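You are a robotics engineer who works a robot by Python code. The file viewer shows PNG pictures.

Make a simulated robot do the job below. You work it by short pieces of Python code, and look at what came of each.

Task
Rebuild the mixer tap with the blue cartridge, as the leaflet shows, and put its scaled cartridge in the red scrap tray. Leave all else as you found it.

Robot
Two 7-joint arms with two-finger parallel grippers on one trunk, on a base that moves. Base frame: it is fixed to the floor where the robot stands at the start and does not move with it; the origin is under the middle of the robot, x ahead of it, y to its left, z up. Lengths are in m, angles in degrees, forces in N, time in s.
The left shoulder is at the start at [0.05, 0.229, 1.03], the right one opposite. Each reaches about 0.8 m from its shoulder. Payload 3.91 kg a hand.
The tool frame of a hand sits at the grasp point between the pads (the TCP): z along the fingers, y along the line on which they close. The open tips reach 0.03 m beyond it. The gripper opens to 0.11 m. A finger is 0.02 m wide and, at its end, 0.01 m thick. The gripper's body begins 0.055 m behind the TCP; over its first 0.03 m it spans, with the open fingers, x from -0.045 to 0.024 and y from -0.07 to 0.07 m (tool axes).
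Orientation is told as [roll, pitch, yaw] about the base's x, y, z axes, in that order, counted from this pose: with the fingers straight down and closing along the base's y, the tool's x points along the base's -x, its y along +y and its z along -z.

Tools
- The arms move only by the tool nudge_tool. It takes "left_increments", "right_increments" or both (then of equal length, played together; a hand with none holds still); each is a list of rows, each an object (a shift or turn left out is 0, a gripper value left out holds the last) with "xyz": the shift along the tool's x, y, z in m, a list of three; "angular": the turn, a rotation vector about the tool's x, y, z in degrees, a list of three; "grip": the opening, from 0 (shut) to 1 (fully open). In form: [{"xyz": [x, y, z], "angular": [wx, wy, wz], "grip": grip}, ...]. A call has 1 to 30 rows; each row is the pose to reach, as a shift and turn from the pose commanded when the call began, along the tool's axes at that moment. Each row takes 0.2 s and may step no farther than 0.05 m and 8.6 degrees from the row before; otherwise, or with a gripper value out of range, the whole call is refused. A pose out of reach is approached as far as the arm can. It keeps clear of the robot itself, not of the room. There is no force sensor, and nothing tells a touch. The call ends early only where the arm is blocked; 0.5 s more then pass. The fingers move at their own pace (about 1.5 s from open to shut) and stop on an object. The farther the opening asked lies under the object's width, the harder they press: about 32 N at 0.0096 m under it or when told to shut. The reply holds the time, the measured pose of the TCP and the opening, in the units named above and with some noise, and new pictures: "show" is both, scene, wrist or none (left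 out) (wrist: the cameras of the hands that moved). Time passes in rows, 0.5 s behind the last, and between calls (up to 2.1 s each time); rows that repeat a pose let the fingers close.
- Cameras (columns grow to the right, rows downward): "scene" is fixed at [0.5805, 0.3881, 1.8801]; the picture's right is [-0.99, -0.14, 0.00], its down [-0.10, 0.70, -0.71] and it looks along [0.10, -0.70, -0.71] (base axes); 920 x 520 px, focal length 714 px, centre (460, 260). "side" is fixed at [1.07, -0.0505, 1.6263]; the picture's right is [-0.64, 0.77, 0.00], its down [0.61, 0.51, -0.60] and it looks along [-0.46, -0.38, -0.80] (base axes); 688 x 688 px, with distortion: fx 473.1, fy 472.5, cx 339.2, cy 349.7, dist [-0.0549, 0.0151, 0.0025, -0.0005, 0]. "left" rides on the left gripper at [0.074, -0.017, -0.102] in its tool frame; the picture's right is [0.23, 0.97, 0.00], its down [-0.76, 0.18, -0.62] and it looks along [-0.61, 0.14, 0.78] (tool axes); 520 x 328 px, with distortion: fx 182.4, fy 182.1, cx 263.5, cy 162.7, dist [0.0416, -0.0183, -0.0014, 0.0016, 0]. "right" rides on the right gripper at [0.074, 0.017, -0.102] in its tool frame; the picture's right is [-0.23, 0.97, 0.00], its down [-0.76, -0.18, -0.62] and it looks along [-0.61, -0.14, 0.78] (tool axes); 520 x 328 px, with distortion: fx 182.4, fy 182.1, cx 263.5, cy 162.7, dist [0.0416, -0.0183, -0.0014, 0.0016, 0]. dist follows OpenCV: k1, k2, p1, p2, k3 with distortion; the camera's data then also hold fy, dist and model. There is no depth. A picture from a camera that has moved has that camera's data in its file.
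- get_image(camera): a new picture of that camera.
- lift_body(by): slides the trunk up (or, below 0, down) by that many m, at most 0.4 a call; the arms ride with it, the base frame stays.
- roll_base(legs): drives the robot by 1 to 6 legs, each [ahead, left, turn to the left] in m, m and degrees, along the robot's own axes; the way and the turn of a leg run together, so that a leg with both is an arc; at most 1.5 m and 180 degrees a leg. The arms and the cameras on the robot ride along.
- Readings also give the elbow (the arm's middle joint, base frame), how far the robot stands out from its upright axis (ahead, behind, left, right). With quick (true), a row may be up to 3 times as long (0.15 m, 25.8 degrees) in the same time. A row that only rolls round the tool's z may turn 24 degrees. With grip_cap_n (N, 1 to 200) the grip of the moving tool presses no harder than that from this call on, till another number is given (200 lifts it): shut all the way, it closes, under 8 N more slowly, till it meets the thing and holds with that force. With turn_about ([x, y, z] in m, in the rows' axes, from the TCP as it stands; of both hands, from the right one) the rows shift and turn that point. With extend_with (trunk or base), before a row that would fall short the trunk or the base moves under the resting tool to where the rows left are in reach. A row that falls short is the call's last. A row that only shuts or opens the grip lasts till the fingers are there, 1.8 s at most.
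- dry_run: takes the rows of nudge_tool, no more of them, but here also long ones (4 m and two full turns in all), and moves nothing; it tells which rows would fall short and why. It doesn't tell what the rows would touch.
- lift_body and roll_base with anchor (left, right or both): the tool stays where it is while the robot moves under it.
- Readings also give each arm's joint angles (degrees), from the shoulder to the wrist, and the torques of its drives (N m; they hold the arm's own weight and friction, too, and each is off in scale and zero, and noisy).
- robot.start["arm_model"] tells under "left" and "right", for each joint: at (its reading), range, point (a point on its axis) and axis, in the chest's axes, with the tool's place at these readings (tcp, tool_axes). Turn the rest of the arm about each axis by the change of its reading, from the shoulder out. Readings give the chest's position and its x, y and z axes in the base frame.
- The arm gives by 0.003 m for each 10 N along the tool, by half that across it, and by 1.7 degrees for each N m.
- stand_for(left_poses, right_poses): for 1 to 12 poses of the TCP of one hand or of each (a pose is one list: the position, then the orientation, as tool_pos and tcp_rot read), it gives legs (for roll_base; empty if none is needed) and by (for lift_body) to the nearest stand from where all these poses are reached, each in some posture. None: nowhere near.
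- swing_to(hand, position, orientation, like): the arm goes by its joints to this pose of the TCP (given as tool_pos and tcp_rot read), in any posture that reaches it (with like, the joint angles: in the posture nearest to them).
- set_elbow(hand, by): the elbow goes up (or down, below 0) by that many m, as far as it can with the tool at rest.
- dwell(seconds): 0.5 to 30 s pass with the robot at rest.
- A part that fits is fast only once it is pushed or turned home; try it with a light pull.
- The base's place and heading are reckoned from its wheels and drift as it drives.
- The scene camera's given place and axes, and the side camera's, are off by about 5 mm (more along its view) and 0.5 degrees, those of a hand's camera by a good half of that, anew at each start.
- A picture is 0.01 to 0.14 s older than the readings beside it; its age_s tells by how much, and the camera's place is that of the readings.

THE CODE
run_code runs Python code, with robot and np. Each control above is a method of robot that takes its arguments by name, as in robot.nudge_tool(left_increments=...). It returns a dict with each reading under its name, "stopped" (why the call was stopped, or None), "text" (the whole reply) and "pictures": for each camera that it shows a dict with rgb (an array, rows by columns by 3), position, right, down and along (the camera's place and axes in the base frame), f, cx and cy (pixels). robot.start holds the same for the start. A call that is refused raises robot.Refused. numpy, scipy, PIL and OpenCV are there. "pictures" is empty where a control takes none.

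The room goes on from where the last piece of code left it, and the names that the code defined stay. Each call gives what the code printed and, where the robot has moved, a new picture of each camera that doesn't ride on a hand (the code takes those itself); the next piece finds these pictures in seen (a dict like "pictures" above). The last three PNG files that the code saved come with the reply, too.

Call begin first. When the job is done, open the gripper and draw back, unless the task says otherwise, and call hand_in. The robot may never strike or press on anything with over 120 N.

Request:
begin()

```text
The code runs in /workdir/runs/start0.
time: 0.0
left_tool_pos: [0.4546, -0.0174, 1.0075]
left_tcp_rot: [0.0, 0.0, 0.1]
left_width: 0.1096
left_joint angles: [107.5, 8.3, -82.7, 77.0, -75.0, 103.1, -108.3]
left_joint torques: [14.6, 1.35, 6.24, -1.03, 0.01, 0.12, 0.02]
left_elbow: [0.3451, 0.2547, 1.1251]
right_tool_pos: [0.2596, -0.404, 0.9903]
right_tcp_rot: [0.0, 0.0, 0.1]
right_width: 0.1098
right_joint angles: [38.2, 117.8, -19.5, 126.0, -59.7, 93.9, -156.7]
right_joint torques: [1.51, 8.67, 5.54, -3.65, 0.01, 0.02, 0.04]
right_elbow: [-0.0214, -0.5069, 1.1506]
trunk travel left (down, up): [-0.25, 0.253]
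robot x, y, heading: [-0.0005, -0.0005, 0.1]
stands out: [0.5, 0.295, 0.316, 0.578]
chest position: [-0.0009, 0.0005, 1.03]
chest axes: [[1.0, 0.0, 0.0], [0.0, 1.0, 0.0], [0.0, 0.0, 1.0]]
at 0 s; pictures: scene, side
```

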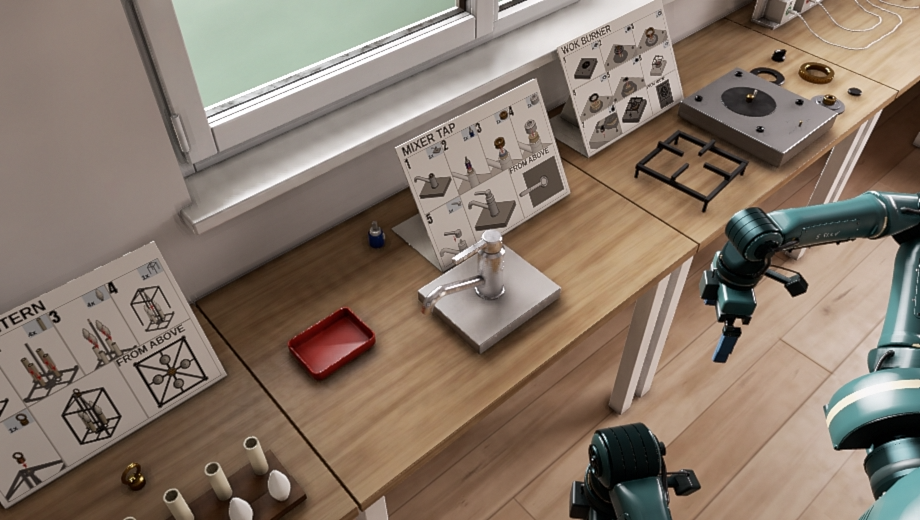

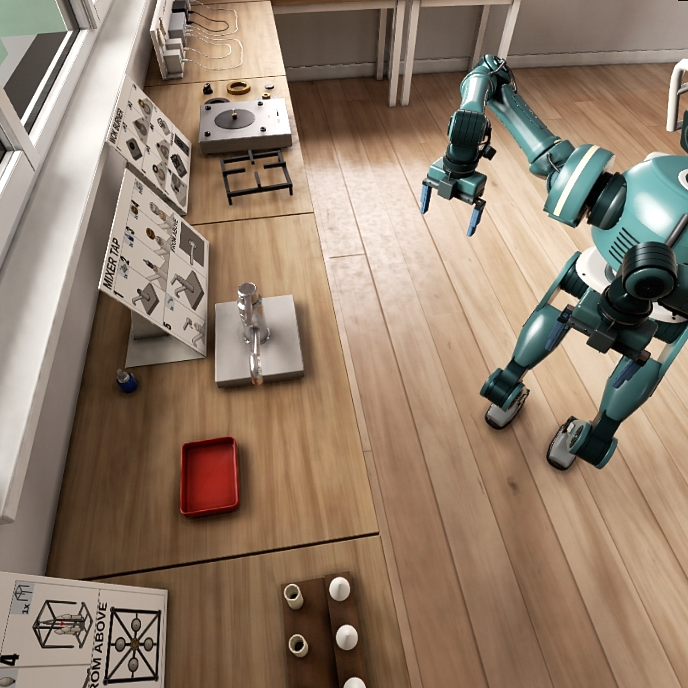

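```python
from PIL import Image
import cv2, json
print(robot.start.keys())
print(robot.start['arm_model'])
P=robot.start['pictures']
for k in P: print(k,{a:b for a,b in P[k].items() if a!='rgb'})
def crop(p,x0,y0,x1,y1,s,name):
    im=Image.fromarray(p['rgb']).crop((x0,y0,x1,y1)); im=im.resize((int((x1-x0)*s),int((y1-y0)*s)),Image.BICUBIC); im.save(name)
crop(P['scene'],350,60,600,360,4,'a.png')
crop(P['side'],80,150,330,420,4,'b.png')
```

```text
dict_keys(['stopped', 'text', 'time', 'left_tool_pos', 'left_tcp_rot', 'left_width', 'left_joint angles', 'left_joint torques', 'left_elbow', 'right_tool_pos', 'right_tcp_rot', 'right_width', 'right_joint angles', 'right_joint torques', 'right_elbow', 'trunk travel left (down, up)', 'robot x, y, heading', 'stands out', 'chest position', 'chest axes', 'pictures', 'arm_model'])
{'left': {'at': [107.46, 8.25, -82.68, 77.04, -74.99, 103.08, -108.27], 'range': [[-66.0, 170.0], [-23.0, 147.0], [-147.0, 147.0], [2.0, 144.0], [-164.0, 164.0], [-115.0, 115.0], [-172.0, 172.0]], 'point': [[0.05, 0.1646, 0.0], [0.05, 0.229, 0.0], [0.1378, 0.2423, 0.0276], [0.3446, 0.2539, 0.0953], [0.392, 0.1723, 0.1221], [0.4546, -0.0163, 0.1684], [0.4546, -0.0163, 0.1134]], 'axis': [[0.0, -1.0, 0.0], [-0.3, 0.0, 0.9539], [-0.9441, -0.1435, -0.2969], [0.315, -0.126, -0.9407], [-0.3068, 0.9244, -0.2266], [0.9491, 0.315, 0.0003], [-0.0004, 0.0002, 1.0]], 'slides': [False, False, False, False, False, False, False], 'tcp': [0.4547, -0.0163, -0.0216], 'tool_axes': [[-1.0, -0.0015, -0.0004], [-0.0015, 1.0, -0.0002], [0.0004, -0.0002, -1.0]]}, 'right': {'at': [38.21, 117.83, -19.49, 126.03, -59.71, 93.92, -156.73], 'range': [[-66.0, 170.0], [-23.0, 147.0], [-147.0, 147.0], [2.0, 144.0], [-164.0, 164.0], [-115.0, 115.0], [-172.0, 172.0]], 'point': [[0.05, -0.1646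, 0.0], [0.05, -0.229, 0.0], [0.0231, -0.3112, 0.0341], [-0.0211, -0.5063, 0.1207], [0.0731, -0.4846, 0.1374], [0.2601, -0.4041, 0.1513], [0.2601, -0.4041, 0.0963]], 'axis': [[0.0, -1.0, 0.0], [-0.7857, 0.0, -0.6186], [-0.2888, -0.8843, 0.3668], [-0.2536, 0.4401, 0.8614], [0.9165, 0.3942, 0.0684], [-0.3951, 0.9186, -0.0001], [0.0001, -0.0001, -1.0]], 'slides': [False, False, False, False, False, False, False], 'tcp': [0.2601, -0.4042, -0.0387], 'tool_axes': [[-1.0, 0.0, -0.0001], [0.0, 1.0, -0.0001], [0.0001, -0.0001, -1.0]]}}
scene {'position': array([0.5805, 0.3881, 1.8801]), 'right': array([-0.9906, -0.1365,  0.    ]), 'down': array([-0.0967,  0.7016, -0.706 ]), 'along': array([ 0.0964, -0.6994, -0.7082]), 'f': 714.3, 'cx': 460.0, 'cy': 260.0, 'age_s': 0.116}
right {'position': array([ 0.1866, -0.3877,  1.0941]), 'right': array([ 2.272e-01,  9.739e-01, -7.000e-04]), 'down': array([ 0.7609, -0.1771,  0.6243]), 'along': array([ 0.6079, -0.1423, -0.7812]), 'f': 182.4, 'cx': 263.5, 'cy': 162.7, 'fy': 182.1, 'dist': array([ 0.0416, -0.0183, -0.0014,  0.0016,  0.    ]), 'model': 'radial', 'age_s': 0.047}
left {'position': array([ 0.3816, -0.0335,  1.1115]), 'right': array([-2.285e-01,  9.735e-01, -7.000e-04]), 'down': array([0.7612, 0.1791, 0.6234]), 'along': array([ 0.607 ,  0.1419, -0.782 ]), 'f': 182.4, 'cx': 263.5, 'cy': 162.7, 'fy': 182.1, 'dist': array([ 0.0416, -0.0183, -0.0014,  0.0016,  0.    ]), 'model': 'radial', 'age_s': 0.049}
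side {'position': array([ 1.07  , -0.0505,  1.6263]), 'right': array([-0.6387,  0.7695,  0.    ]), 'down': array([ 0.6145,  0.51  , -0.6019]), 'along': array([-0.4632, -0.3844, -0.7986]), 'f': 473.1, 'cx': 339.2, 'cy': 349.7, 'fy': 472.5, 'dist': array([-0.0549,  0.0151,  0.0025, -0.0005,  0.    ]), 'model': 'radial', 'age_s': 0.106}
at 0 s; pictures: a.png, b.png
```

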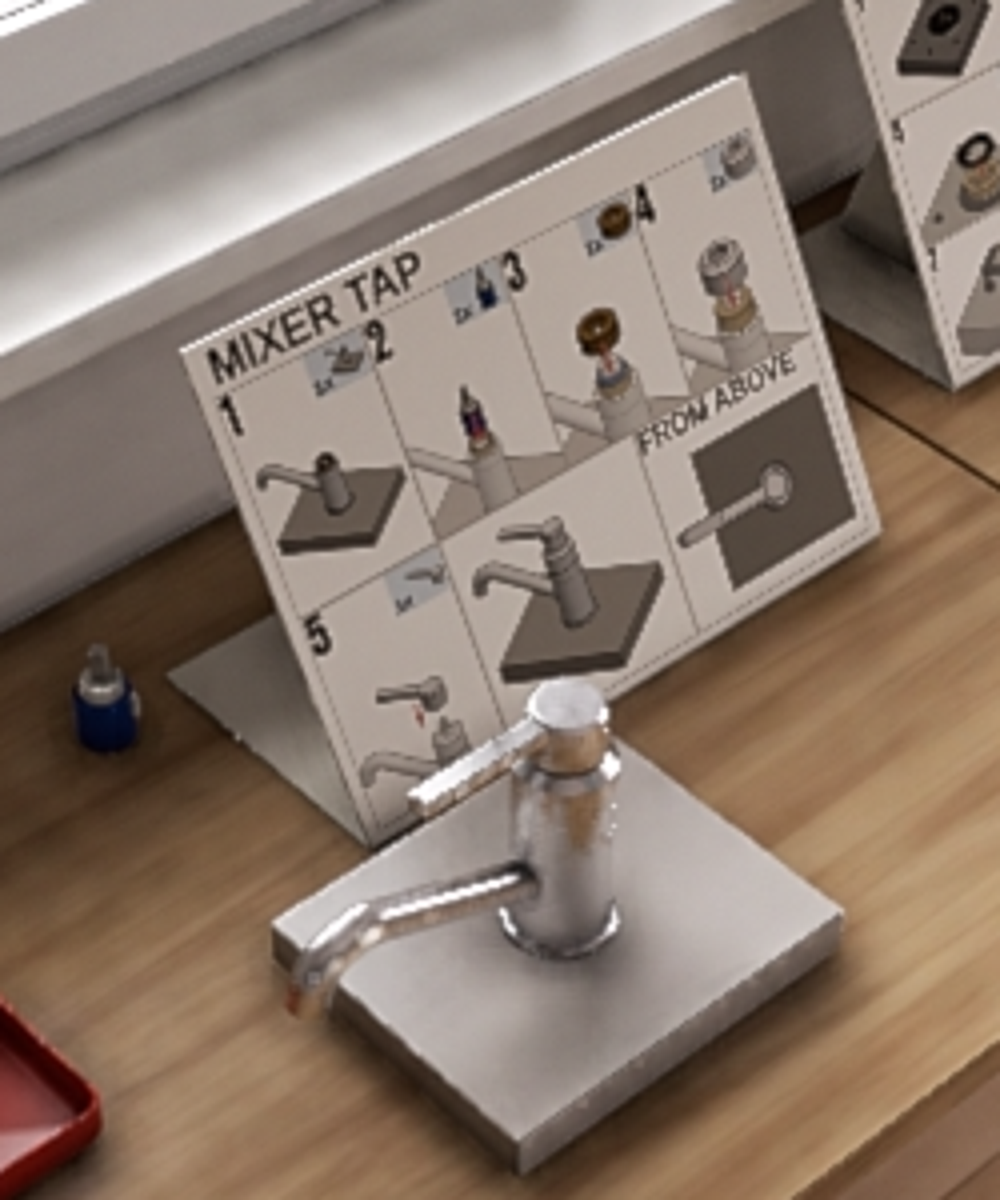

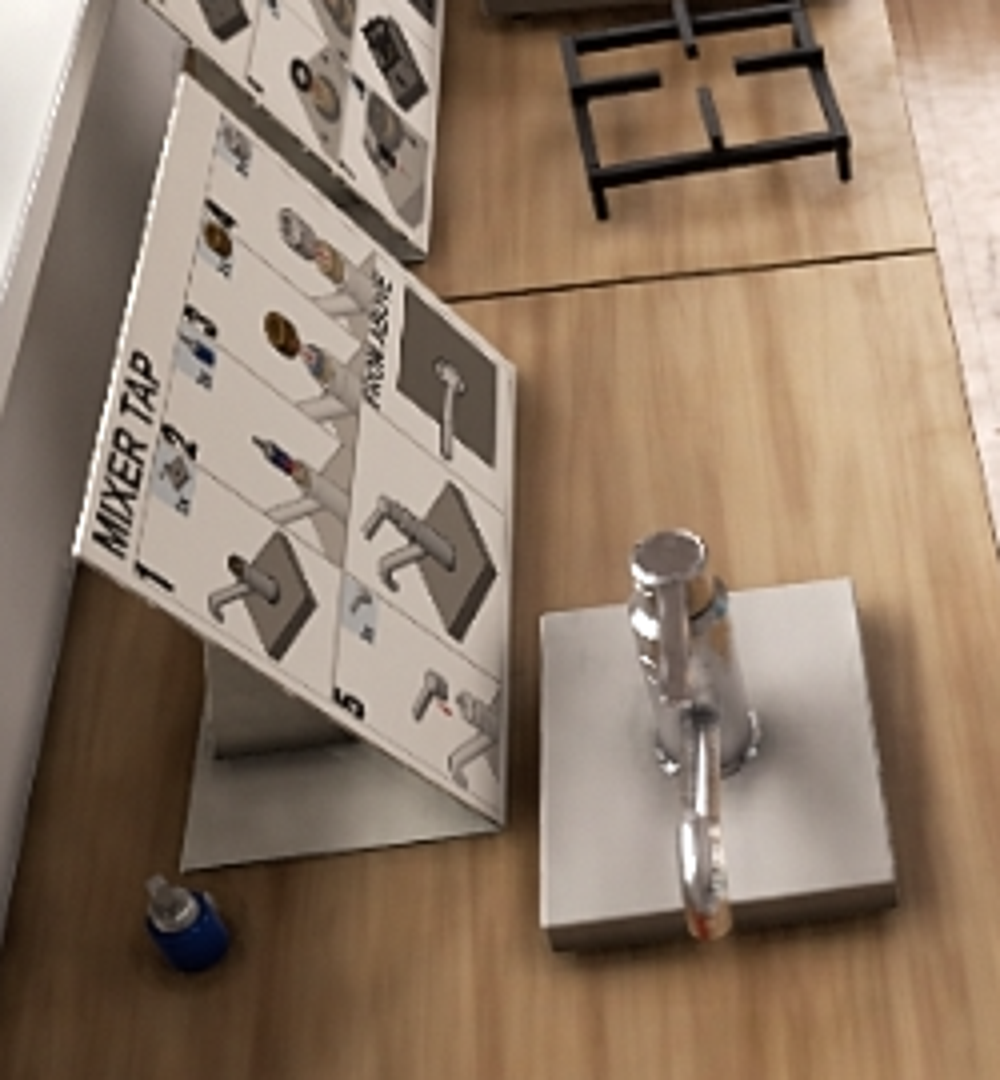

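```python
from scipy.spatial.transform import Rotation as Rot
np.set_printoptions(precision=4,suppress=True,linewidth=150)
def Kof(p):
    return np.array([[p['f'],0,p['cx']],[0,p.get('fy',p['f']),p['cy']],[0,0,1.]]), np.array(p.get('dist',np.zeros(5)),float)
def Rof(p):
    M=np.array([p['right'],p['down'],p['along']],float); U,S,Vt=np.linalg.svd(M); return U@Vt
def ray(p,u,v):
    K,D=Kof(p)
    x=cv2.undistortPointsIter(np.array([[[u,v]]],float),K,D,None,None,(3,50,1e-9))[0,0]
    d=Rof(p).T@np.array([x[0],x[1],1]); return np.array(p['position'],float),d/np.linalg.norm(d)
def proj(p,X):
    K,D=Kof(p); X=np.atleast_2d(np.array(X,float))
    Xc=(X-p['position'])@Rof(p).T
    return cv2.projectPoints(Xc,np.zeros(3),np.zeros(3),K,D)[0][:,0]
def onz(p,u,v,z):
    o,d=ray(p,u,v); return o+d*(z-o[2])/d[2]
def tri(*obs):
    A=np.zeros((3,3));b=np.zeros(3);rs=[]
    for p,u,v in obs:
        o,d=ray(p,u,v);M=np.eye(3)-np.outer(d,d);A+=M;b+=M@o;rs.append((M,o))
    X=np.linalg.solve(A,b); return X,[round(float(np.linalg.norm(M@(X-o))),4) for M,o in rs]
S,D=P['scene'],P['side']
sa=lambda x,y:(S,350+x/4,60+y/4)
sb=lambda x,y:(D,80+x/4,150+y/4)
print('lever top',tri(sa(567,702),sb(668,555)))
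print('lever tip',tri(sa(418,800),sb(678,700)))
print('plate c1',tri(sa(521,1141),sb(895,880)))
print('plate c1 bot',tri(sa(521,1172),sb(897,905)))
print('plate c2',tri(sa(843,914),sb(851,579)))
print('plate c3',tri(sa(273,927),sb(543,927)))
print('cart top',tri(sa(97,650),sb(156,882)))
print('leaf bl',tri(sa(371,845),sb(505,825)))
print('leaf tl',tri(sa(182,349),sb(76,552)))
print('leaf tr',tri(sa(741,75),sb(186,72)))
print('leaf br',tri(sa(880,530),sb(515,370)))
print('leaf foot',tri(sa(168,675),sb(183,870)))
print('table corner',tri((S,360,507),(D,379,534)), tri((S,697,245),(D,314,212)))
print('tray',tri((S,332,343),(D,210,476)))
```

```text
lever top (array([ 0.6588, -0.6415,  0.9161]), [0.001, 0.001])
lever tip (array([ 0.7224, -0.568 ,  0.9121]), [0.0012, 0.0012])
plate c1 (array([ 0.6605, -0.4924,  0.7562]), [0.0015, 0.0015])
plate c1 bot (array([ 0.6601, -0.4934,  0.7298]), [0.0015, 0.0015])
plate c2 (array([ 0.5078, -0.6685,  0.7565]), [0.0021, 0.0021])
plate c3 (array([ 0.8078, -0.6188,  0.756 ]), [0.0028, 0.0028])
cart top (array([ 0.9349, -0.7726,  0.8005]), [0.002, 0.002])
leaf bl (array([ 0.7687, -0.7027,  0.7377]), [0.0022, 0.0022])
leaf tl (array([ 0.8795, -0.7985,  0.9928]), [0.0002, 0.0002])
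leaf tr (array([ 0.6082, -1.1015,  0.9964]), [0.0, 0.0])
leaf br (array([ 0.4969, -1.0115,  0.7385]), [0.0003, 0.0003])
leaf foot (array([ 0.9092, -0.8236,  0.7374]), [0.0014, 0.0014])
table corner (array([ 0.8269, -0.1535,  0.7081]), [0.0033, 0.0033]) (array([ 0.1986, -0.8718,  0.7339]), [0.0031, 0.0031])
tray (array([ 0.9584, -0.4708,  0.7405]), [0.0029, 0.0029])
at 0 s; pictures: none, as the robot has not moved
```

```python
def show(r):
    print({k:r[k] for k in ['stopped','left_tool_pos','left_tcp_rot','left_width','right_tool_pos','right_tcp_rot','right_width','robot x, y, heading','stands out','chest position'] if k in r})
r=robot.lift_body(by=0.1); show(r)
h=np.radians(-41.1); c,s=np.cos(h),np.sin(h)
tgt=np.array([0.658,-0.642])-0.60*np.array([c,s])+0.10*np.array([-s,c])
loc=[tgt@[c,s],tgt@[-s,c]]; print(tgt,loc)
r=robot.roll_base(legs=[[0,0,-41.2],[float(loc[0]),float(loc[1]),0]]); print(r['text'])
for k in ['left','right']:
    p=robot.get_image(camera=k)['pictures'][k]; crop(p,0,0,520,328,2,k+'.png')
```

```text
{'stopped': None, 'left_tool_pos': [0.455, -0.0172, 1.1084], 'left_tcp_rot': [0.0, 0.0, 0.1], 'left_width': 0.1096, 'right_tool_pos': [0.2604, -0.4044, 1.0904], 'right_tcp_rot': [0.0, 0.0, 0.1], 'right_width': 0.1098, 'robot x, y, heading': [-0.0005, -0.0005, 0.1], 'stands out': [0.5, 0.295, 0.316, 0.577], 'chest position': [0.0009, -0.0008, 1.129]}
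[ 0.2716 -0.1722] [np.float64(0.3178796199342872), np.float64(0.04876521387486349)]
time: 6.2
left_tool_pos: [0.6037, -0.4828, 1.1092]
left_tcp_rot: [-0.1, -0.1, -40.9]
left_width: 0.1096
left_joint angles: [107.7, 8.2, -82.8, 76.9, -74.8, 103.1, -108.3]
left_joint torques: [14.91, 2.0, 6.26, -1.34, 0.07, 0.14, 0.01]
left_elbow: [0.6996, -0.206, 1.2235]
right_tool_pos: [0.2025, -0.6467, 1.0913]
right_tcp_rot: [0.0, 0.0, -41.0]
right_width: 0.1098
right_joint angles: [38.0, 118.0, -19.3, 126.0, -59.5, 93.9, -156.8]
right_joint torques: [1.43, 9.03, 5.69, -3.8, 0.01, 0.04, 0.04]
right_elbow: [-0.0782, -0.5394, 1.2499]
trunk travel left (down, up): [-0.349, 0.154]
robot x, y, heading: [0.2729, -0.1735, -40.8]
stands out: [0.5, 0.295, 0.315, 0.577]
chest position: [0.2726, -0.1712, 1.1292]
chest axes: [[0.7539, -0.657, -0.0002], [0.657, 0.7539, 0.0], [0.0002, -0.0002, 1.0]]
at 6 s; pictures: scene, side, left.png, right.png
```

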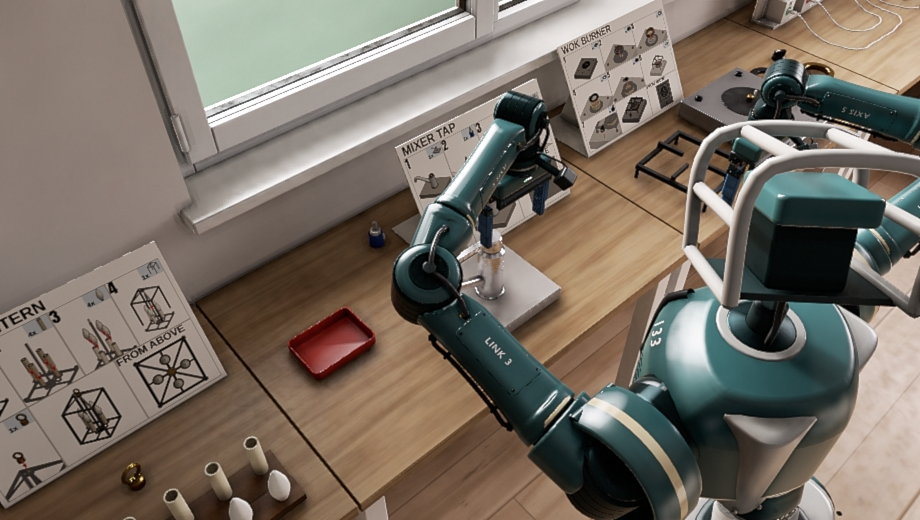

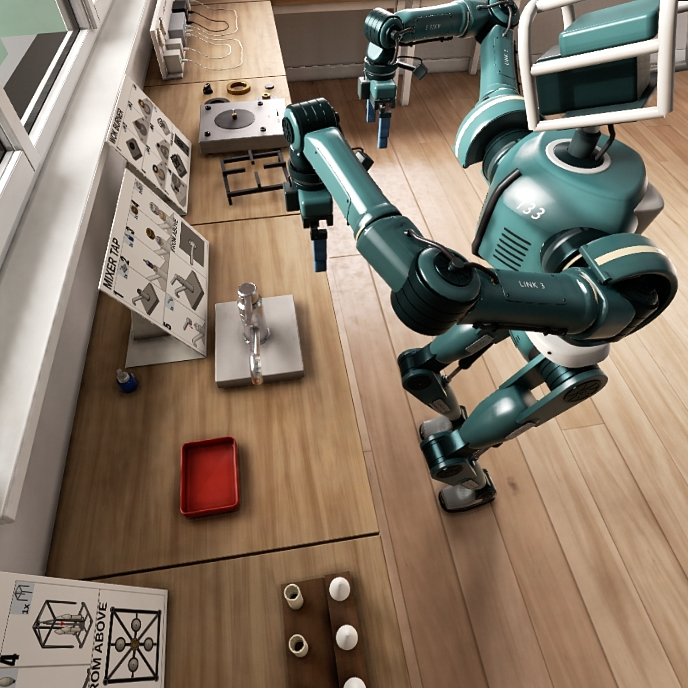

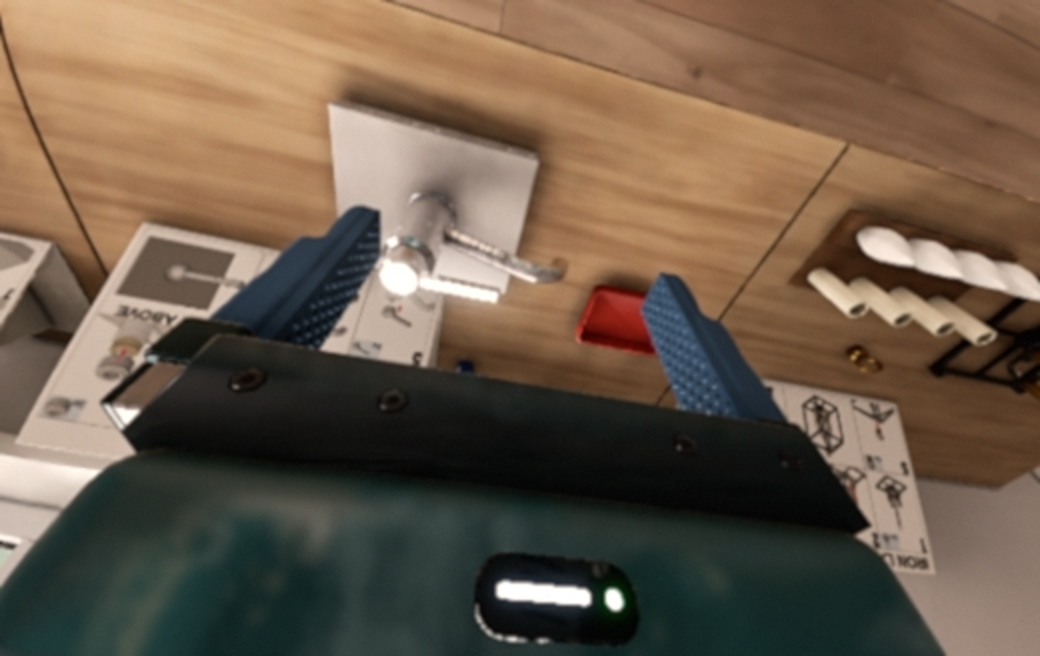

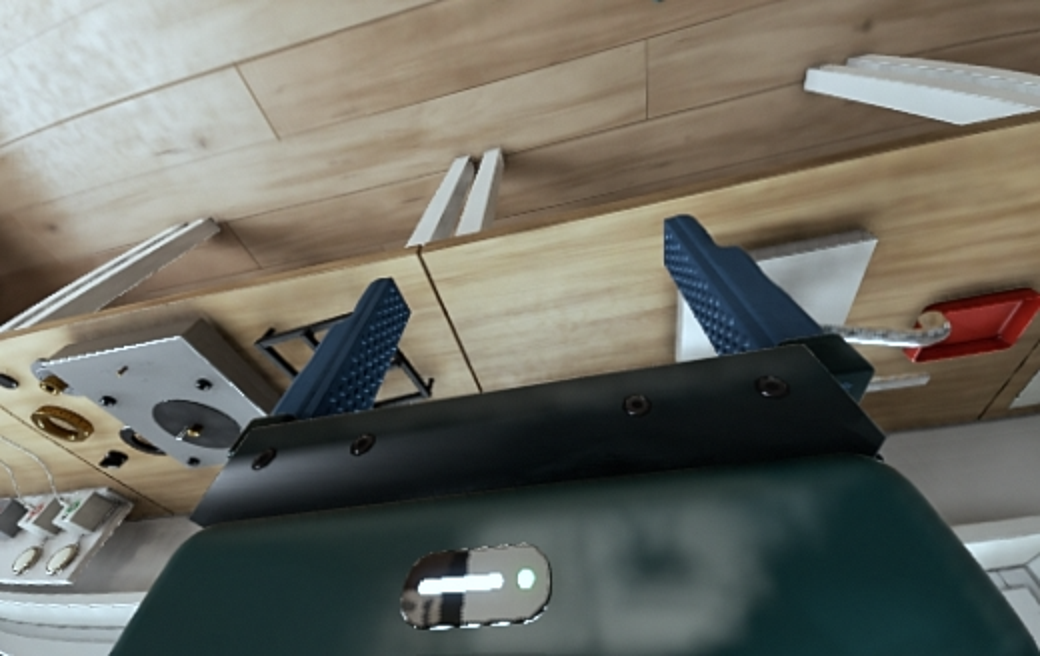

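```python
R0=np.diag([-1.,1,-1])
H=-41.0; RT=Rot.from_euler('z',H,degrees=True).as_matrix(); O=np.array([0.658,-0.642,0.])
toT=lambda X:(np.array(X,float)-O)@RT
toW=lambda X:np.array(X,float)@RT.T+O
def Rw(rpy): return Rot.from_euler('xyz',rpy,degrees=True).as_matrix()@R0
def rpyW(R): return Rot.from_matrix(R@R0.T).as_euler('xyz',degrees=True)
def ori(yaw=0,tilt=0,roll=0,spin=0):
    "table-frame tool orientation: spin about own axis (ccw from above), tilt fingers ahead, then yaw"
    return (Rot.from_euler('z',yaw,degrees=True)*Rot.from_euler('y',-tilt,degrees=True)*Rot.from_euler('x',roll,degrees=True)*Rot.from_euler('z',spin,degrees=True)).as_matrix()@R0
last=r
def meas(h,r=None):
    r=r or last
    return toT(r[h+'_tool_pos']), RT.T@Rw(r[h+'_tcp_rot'])
CMD={}
def sync(hs=('left','right')):
    for h in hs: CMD[h]=meas(h)
sync()
def st(h=None):
    for k in ([h] if h else ['left','right']):
        p,R=meas(k); e=p-CMD[k][0]
        print(k,'p',p,'rpy',rpyW(R).round(1),'err mm',(e*1000).round(1),'rot err',np.degrees(Rot.from_matrix(R@CMD[k][1].T).as_rotvec()).round(1),'w',last[k+'_width'],'q',last[k+'_joint angles'],'tq',last[k+'_joint torques'],'elb',toT(last[k+'_elbow']).round(2))
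    if last.get('stopped'): print('STOPPED',last['stopped'])
def mkrows(h,poses,grip=None):
    p0,Rc=CMD[h]; rows=[]
    for i,(p,R) in enumerate(poses):
        row={'xyz':[float(x) for x in Rc.T@(p-p0)],'angular':[float(x) for x in np.degrees(Rot.from_matrix(Rc.T@R).as_rotvec())]}
        if grip is not None: row['grip']=float(grip)
        rows.append(row)
    return rows
def interp(p0,Ra,p1,Rb,step,astep,n=None):
    rv=Rot.from_matrix(Ra.T@Rb).as_rotvec()
    n=n or max(1,int(np.ceil(max(np.linalg.norm(p1-p0)/step,np.degrees(np.linalg.norm(rv))/astep)-1e-9)))
    return [(p0+(p1-p0)*i/n,Ra@Rot.from_rotvec(rv*i/n).as_matrix()) for i in range(1,n+1)]
def play(h,poses,grip=None,**kw):
    global last
    while poses:
        k=0
        while k<min(30,len(poses)) and np.degrees(Rot.from_matrix(CMD[h][1].T@poses[k][1]).magnitude())<170: k+=1
        ch,poses=poses[:k],poses[k:]
        last=robot.nudge_tool(**{h+'_increments':mkrows(h,ch,grip)},**kw)
        CMD[h]=ch[-1]
        if last['stopped']:
            print('STOPPED:',last['stopped']); print(last['text'][:600]); sync([h]); return False
    return True
def go(h,p=None,R=None,d=None,step=0.03,astep=7,grip=None,n=None,**kw):
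    p0,Ra=CMD[h]
    p1=p0.copy() if p is None else np.array(p,float)
    if d is not None: p1=p1+np.array(d,float)
    return play(h,interp(p0,Ra,p1,Ra if R is None else R,step,astep,n),grip,**kw)
def dry(h,*poses):
    r=robot.dry_run(**{h+'_increments':mkrows(h,[(np.array(p,float),R) for p,R in poses])}); print(r['text']); return r
def grip(h,w,**kw):
    global last
    last=robot.nudge_tool(**{h+'_increments':[{'grip':float(np.clip(w/0.11,0,1))}]},**kw); return last[h+'_width']
def camT(p):
    q=dict(p); q['position']=toT(p['position'])
    for k in ['right','down','along']: q[k]=np.array(p[k])@RT
    return q
def snap(k,n=1):
    ps=[robot.get_image(camera=k)['pictures'][k] for i in range(n)]
    p=camT(ps[-1])
    if n>1:
        p['rgb']=np.mean([q['rgb'] for q in ps],0).round().astype(np.uint8)
        p['position']=toT(np.mean([q['position'] for q in ps],0))
        for kk in ['right','down','along']: p[kk]=np.mean([q[kk] for q in ps],0)@RT
    return p
ST,DT=camT(S),camT(D)
print('sill top corner',tri((ST,197,222),(DT,17,503)),'sill bot',tri((ST,197,234),(DT,14,521)))
print('wall', onz(ST,196,301,0.73), onz(DT,48,575,0.73))
print('cart',toT([0.9349,-0.7726,0.8005]),'tray',[onz(DT,*q,0.755) for q in [(181,441),(237,436),(241,509),(180,517)]])
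st()
dry('left',([-0.30,0.42,1.08],ori()))
```

```text
sill top corner (array([0.3139, 0.4454, 1.0071]), [0.005, 0.005]) sill bot (array([0.3498, 0.4446, 0.9494]), [0.0033, 0.0033])
wall [0.4088 0.4815 0.73  ] [0.4061 0.4609 0.73  ]
cart [0.2947 0.0831 0.8005] tray [array([0.1702, 0.2452, 0.755 ]), array([0.0572, 0.2519, 0.755 ]), array([0.0554, 0.4033, 0.755 ]), array([0.1672, 0.4008, 0.755 ])]
left p [-0.1454  0.0845  1.1092] rpy [-0.1 -0.1  0.1] err mm [0. 0. 0.] rot err [0. 0. 0.] w 0.1096 q [107.7, 8.2, -82.8, 76.9, -74.8, 103.1, -108.3] tq [14.91, 2.0, 6.26, -1.34, 0.07, 0.14, 0.01] elb [-0.25  0.36  1.22]
right p [-0.3407 -0.3024  1.0913] rpy [0. 0. 0.] err mm [0. 0. 0.] rot err [0. 0. 0.] w 0.1098 q [38.0, 118.0, -19.3, 126.0, -59.5, 93.9, -156.8] tq [1.43, 9.03, 5.69, -3.8, 0.01, 0.04, 0.04] elb [-0.62 -0.41  1.25]
every row is in reach
at 6 s; pictures: scene, side
```

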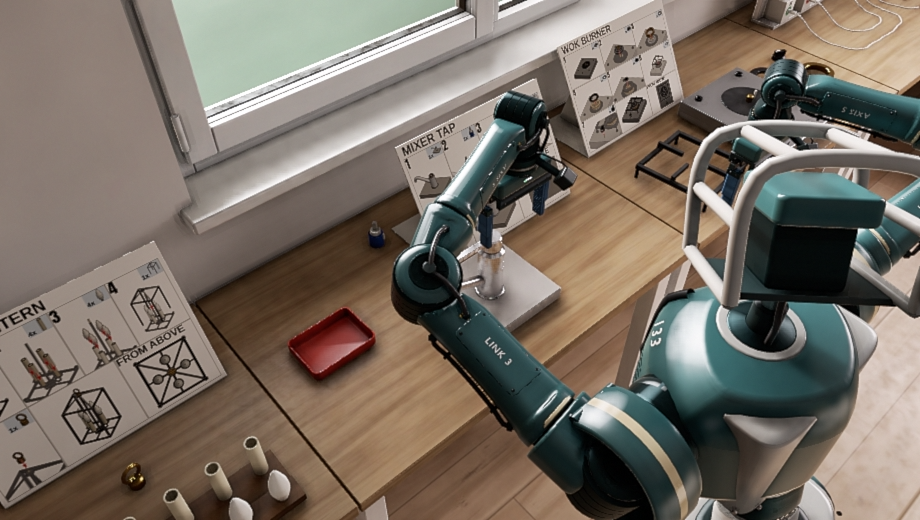

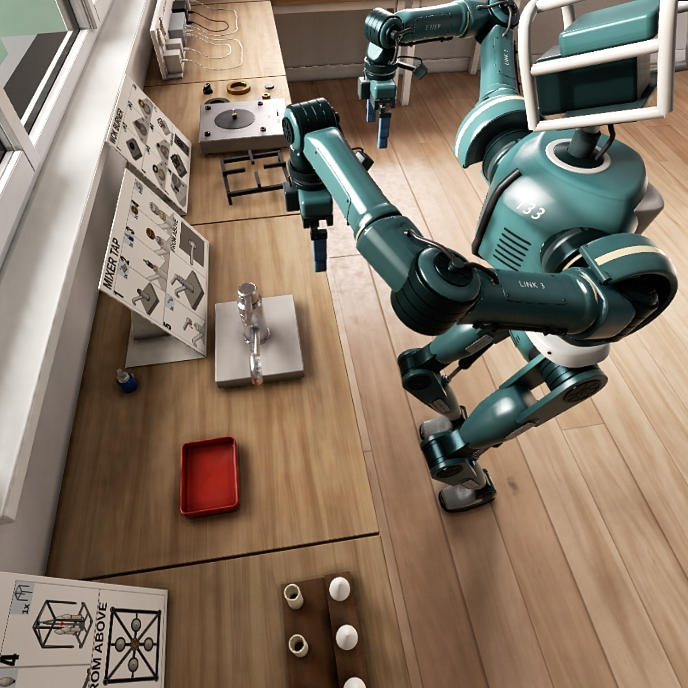

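```python
go('left',[-0.27,0.33,1.06],step=0.04); st('left')
last=robot.roll_base(legs=[[0.19,0,0]]); show(last); sync(); st()
print('base T',toT(last['robot x, y, heading'][:2]+[0]))
dry('right',([0.0,-0.25,1.03],ori(0,30)),([0.13,-0.22,0.97],ori(0,40)))
```

```text
left p [-0.2715  0.3292  1.0592] rpy [-0.2 -0.2  0.1] err mm [-1.5 -0.8 -0.8] rot err [-0.1 -0.1 -0. ] w 0.1096 q [107.3, 62.1, -83.2, 127.9, -69.8, 101.9, -111.6] tq [8.54, -2.06, 5.01, -1.21, 0.13, 0.24, 0.12] elb [-0.4   0.59  1.18]
{'stopped': None, 'left_tool_pos': [0.8126, -0.3391, 1.0591], 'left_tcp_rot': [-0.1, 0.0, -40.8], 'left_width': 0.1096, 'right_tool_pos': [0.3457, -0.7705, 1.0926], 'right_tcp_rot': [-0.1, 0.1, -40.9], 'right_width': 0.1098, 'robot x, y, heading': [0.4159, -0.2949, -40.9], 'stands out': [0.375, 0.295, 0.554, 0.577], 'chest position': [0.415, -0.2941, 1.1287]}
left p [-0.082   0.33    1.0591] rpy [-0.1  0.   0.2] err mm [0. 0. 0.] rot err [0. 0. 0.] w 0.1096 q [107.3, 61.9, -83.3, 127.8, -69.7, 102.0, -111.3] tq [9.25, -0.86, 5.39, -1.52, 0.0, 0.14, 0.04] elb [-0.21  0.6   1.18]
right p [-0.1514 -0.3019  1.0926] rpy [-0.1  0.1  0.1] err mm [0. 0. 0.] rot err [0. 0. 0.] w 0.1098 q [38.0, 118.0, -19.2, 125.9, -59.5, 93.9, -156.8] tq [1.62, 9.02, 5.77, -3.86, 0.0, 0.03, 0.07] elb [-0.43 -0.4   1.25]
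base T [-0.4104  0.1031  0.    ]
every row is in reach
at 10 s; pictures: scene, side
```

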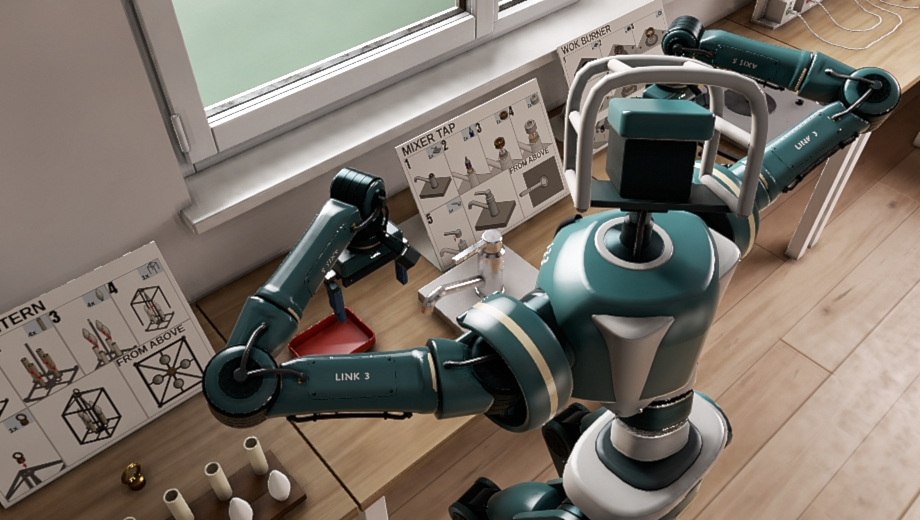

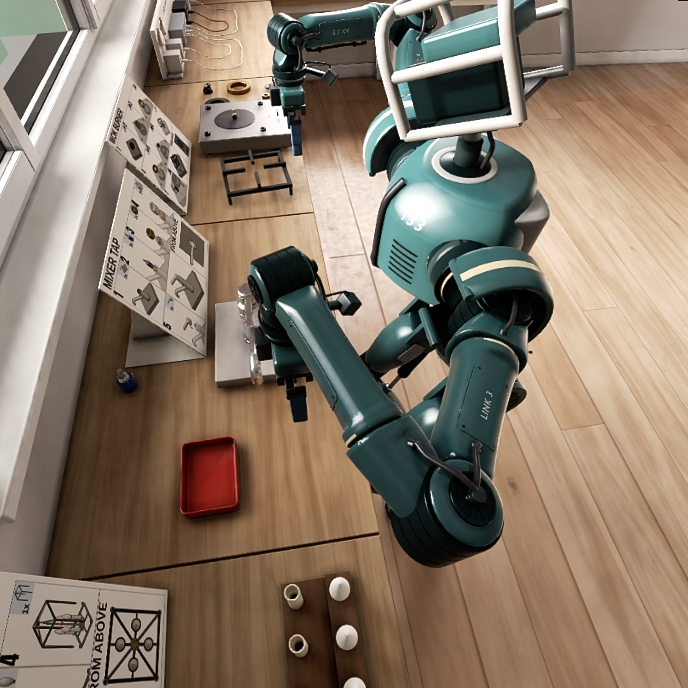

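```python
def sav(p,name,box=None,s=3,flip=False,sharp=0,gam=1):
    a=p['rgb']
    if gam!=1: a=(255*(a/255.)**gam).astype(np.uint8)
    x0,y0,x1,y1=box or (0,0,a.shape[1],a.shape[0])
    a=cv2.resize(a[y0:y1,x0:x1],None,fx=s,fy=s,interpolation=cv2.INTER_CUBIC)
    if sharp: a=cv2.addWeighted(a,1+sharp,cv2.GaussianBlur(a,(0,0),s*1.0),-sharp,0)
    if flip: a=a[::-1,::-1]
    Image.fromarray(np.ascontiguousarray(a)).save(name)
go('right',[0.0,-0.25,1.03],ori(0,30)); go('right',[0.14,-0.24,0.96],ori(0,42)); st('right')
p=snap('right',3); sav(p,'r.png',(0,0,520,260),3,True)
print(proj(p,[[0.123,0.026,0.7377],[0.27,0.027,0.993],toT([0.6082,-1.1015,0.9964]),toT([0.4969,-1.0115,0.7385])]))
```

```text
right p [ 0.1427 -0.2387  0.9599] rpy [  0.1 -42.1  -0. ] err mm [ 2.7  1.3 -0.1] rot err [ 0.1 -0.1  0.1] w 0.1098 q [-46.3, 125.6, 26.3, 107.7, -118.6, 32.0, -111.0] tq [8.02, 6.37, 6.59, -3.26, -0.38, -0.42, -0.02] elb [-0.21 -0.37  1.25]
[[117.9997 340.0602]
 [519.3421 161.8477]
 [186.9261 215.186 ]
 [ 72.6266 -50.0957]]
at 13 s; pictures: scene, side, r.png
```

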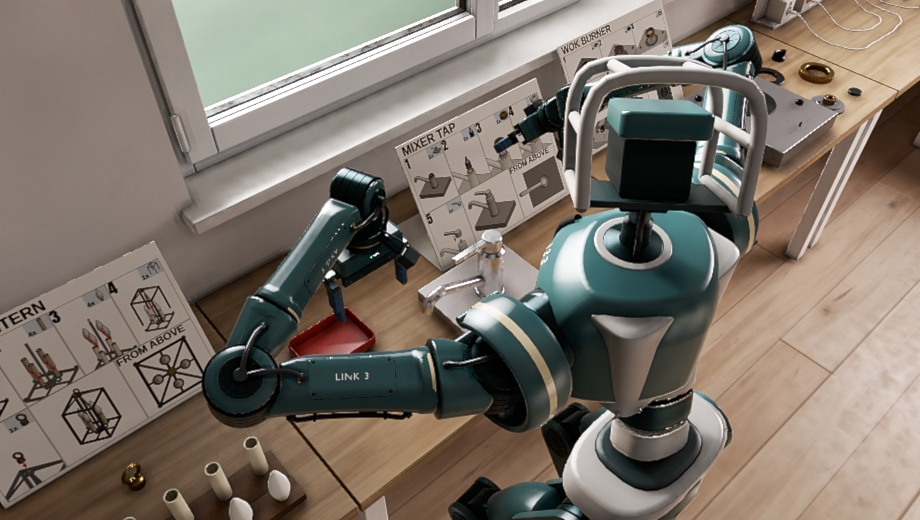

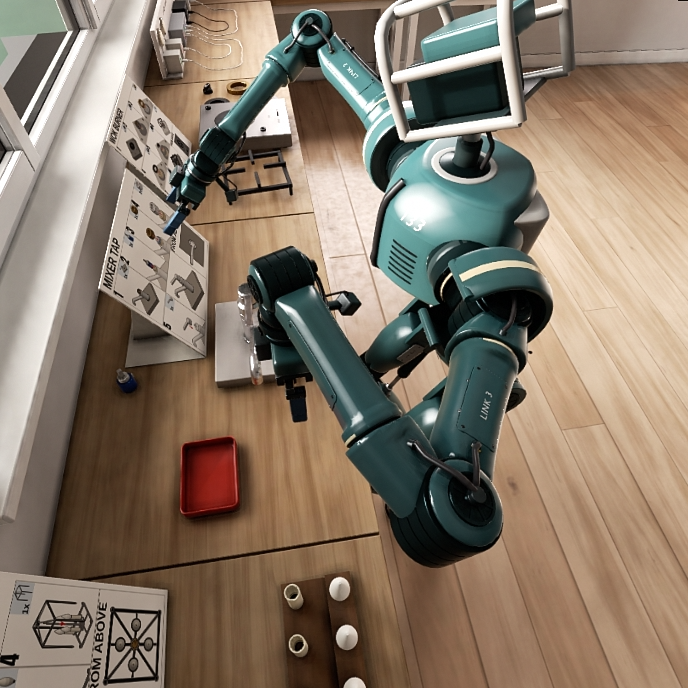

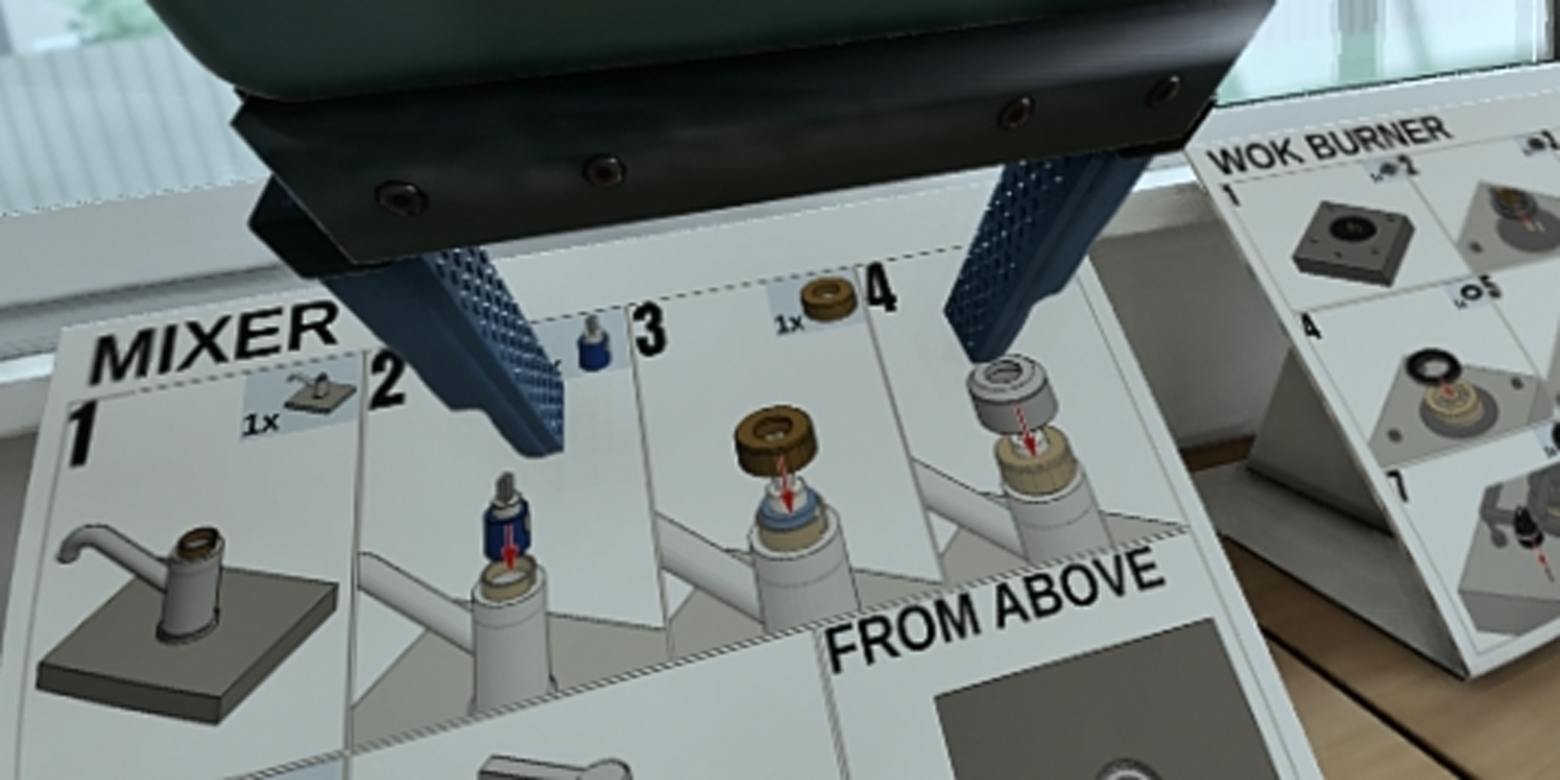

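```python
go('right',[0.175,-0.26,0.935],ori(0,45)); p1=snap('right',3); sav(p1,'r1.png',(150,20,370,190),6,True,0.5)
go('right',[0.175,-0.11,0.935],ori(0,45)); p2=snap('right',3); sav(p2,'r2.png',(150,10,410,190),6,True,0.5)
st('right')
```

```text
right p [ 0.1748 -0.11    0.9351] rpy [  0.4 -45.   -0.5] err mm [-0.2  0.   0.1] rot err [ 0.3 -0.  -0.2] w 0.1098 q [-63.5, 143.3, 42.4, 104.0, -132.0, 42.2, -86.0] tq [9.18, 1.57, 6.47, -2.91, -0.7, -0.1, 0.04] elb [-0.13 -0.3   1.23]
at 16 s; pictures: scene, side, r1.png, r2.png
```

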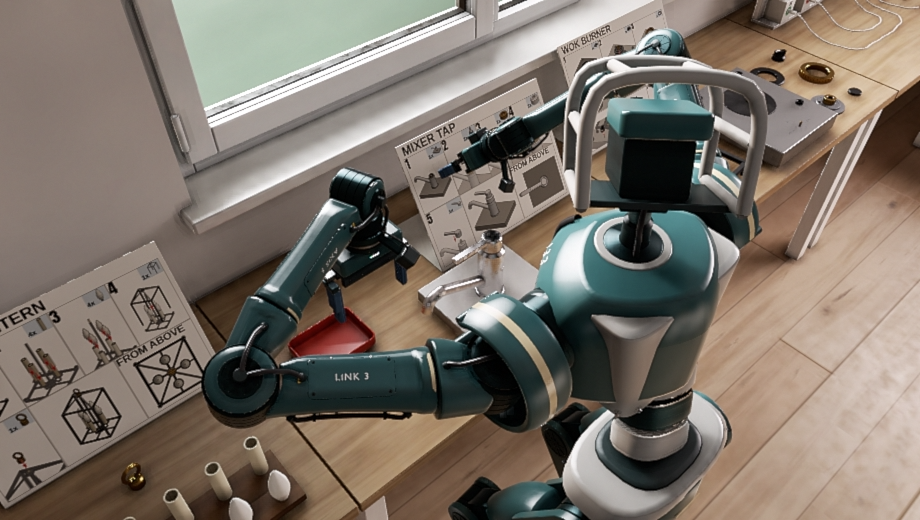

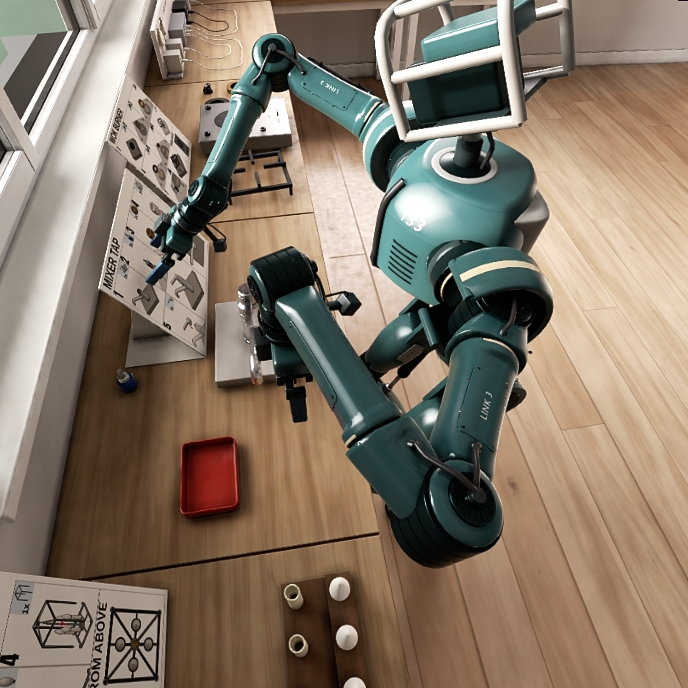

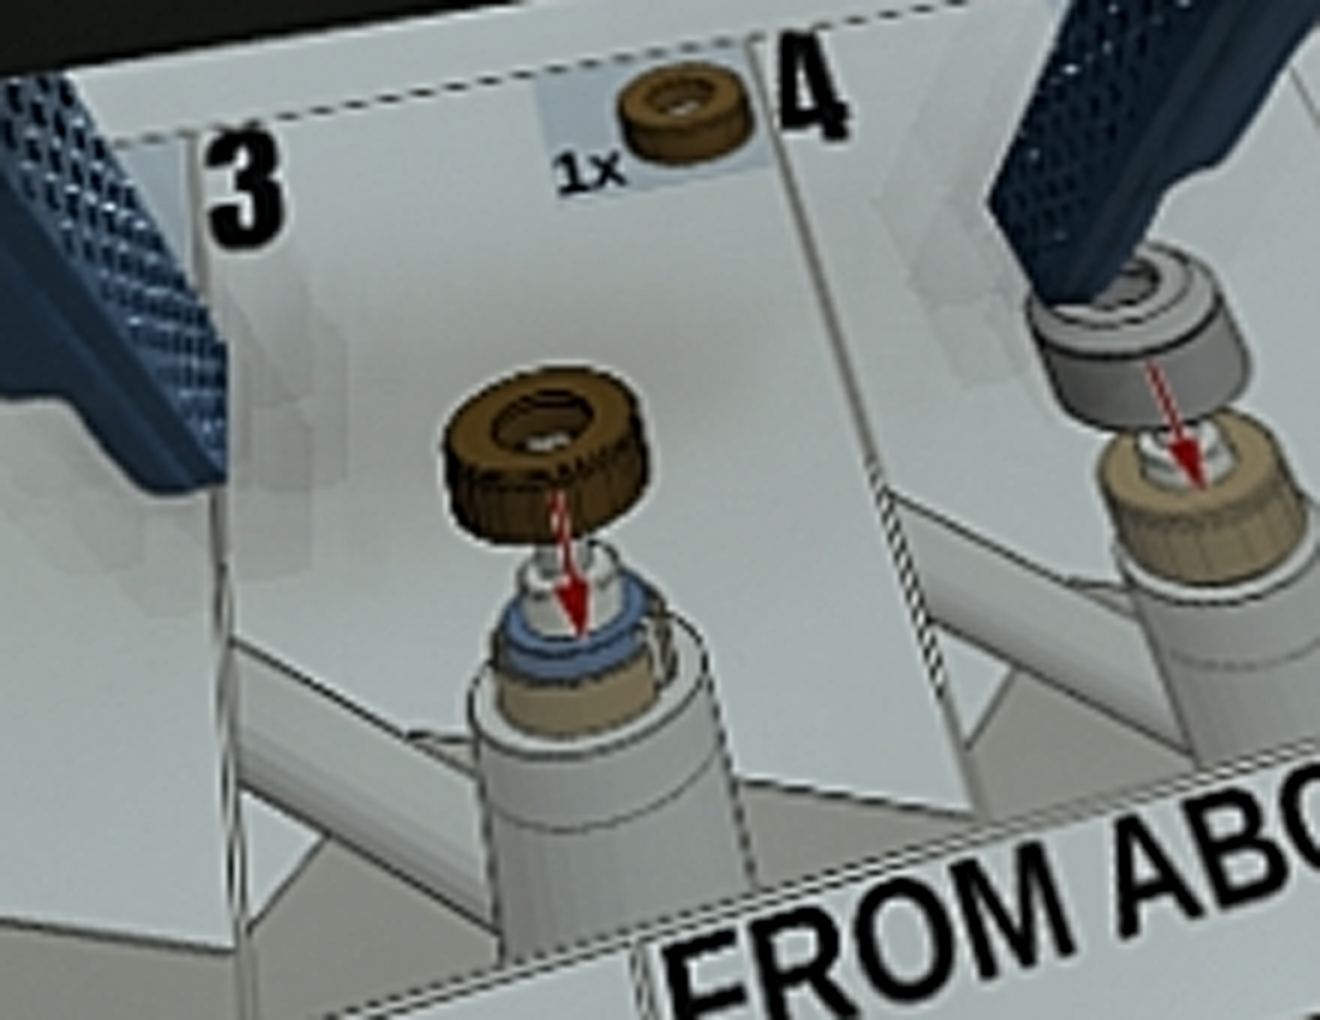

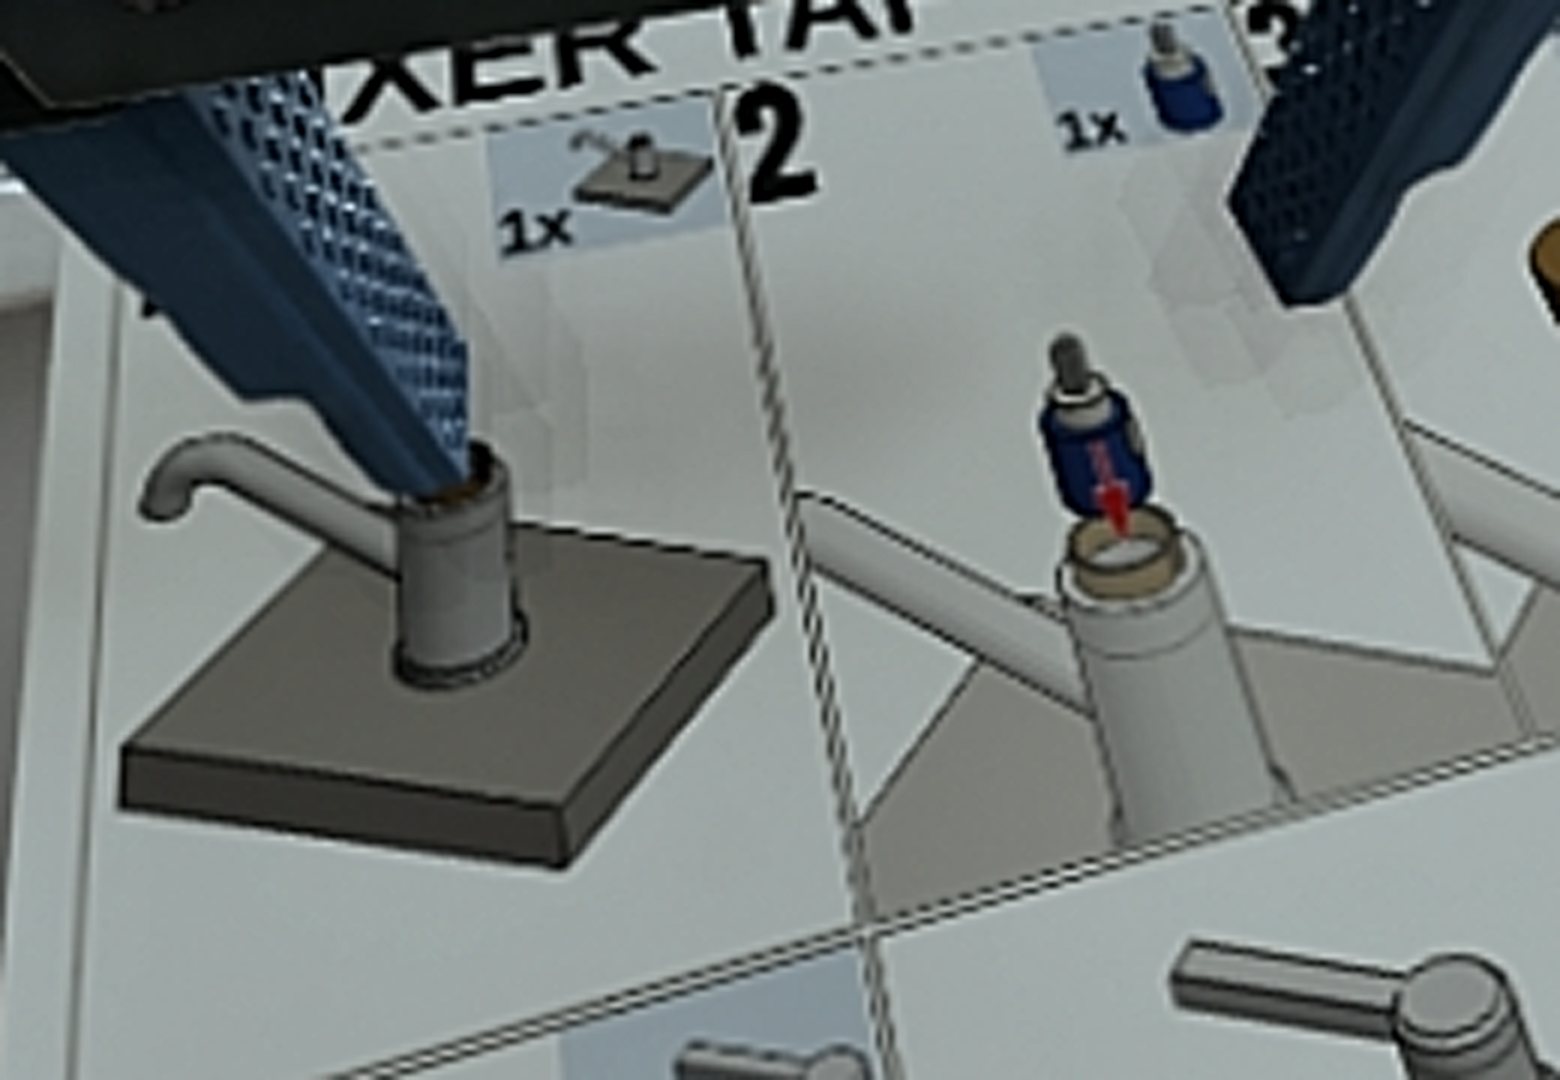

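```python
go('right',[0.11,-0.16,0.91],ori(0,20)); p1=snap('right',3); sav(p1,'r1.png',(0,0,520,200),3,True,0.5)
go('right',[0.05,-0.12,1.0],ori(0,10))
go('right',[-0.005,0.0,0.975],ori(0,0)); st('right')
t1=snap('right',3); sav(t1,'r2.png',(180,0,400,190),6,False,0.3)
print(proj(t1,[[0,0,0.916],[0,0,0.756]]))
```

```text
right p [ 0.0002 -0.0065  0.977 ] rpy [ 0.3 -0.8 -0. ] err mm [ 5.2 -6.5  2. ] rot err [ 0.3 -0.8  0. ] w 0.1098 q [-66.3, 146.7, 69.1, 110.9, -74.4, 76.1, -107.9] tq [9.18, 0.19, 6.23, -1.97, 0.14, -0.13, -0.05] elb [-0.11 -0.28  1.23]
[[268.6002 117.9811]
 [265.7106  73.9521]]
at 19 s; pictures: scene, side, r1.png, r2.png
```

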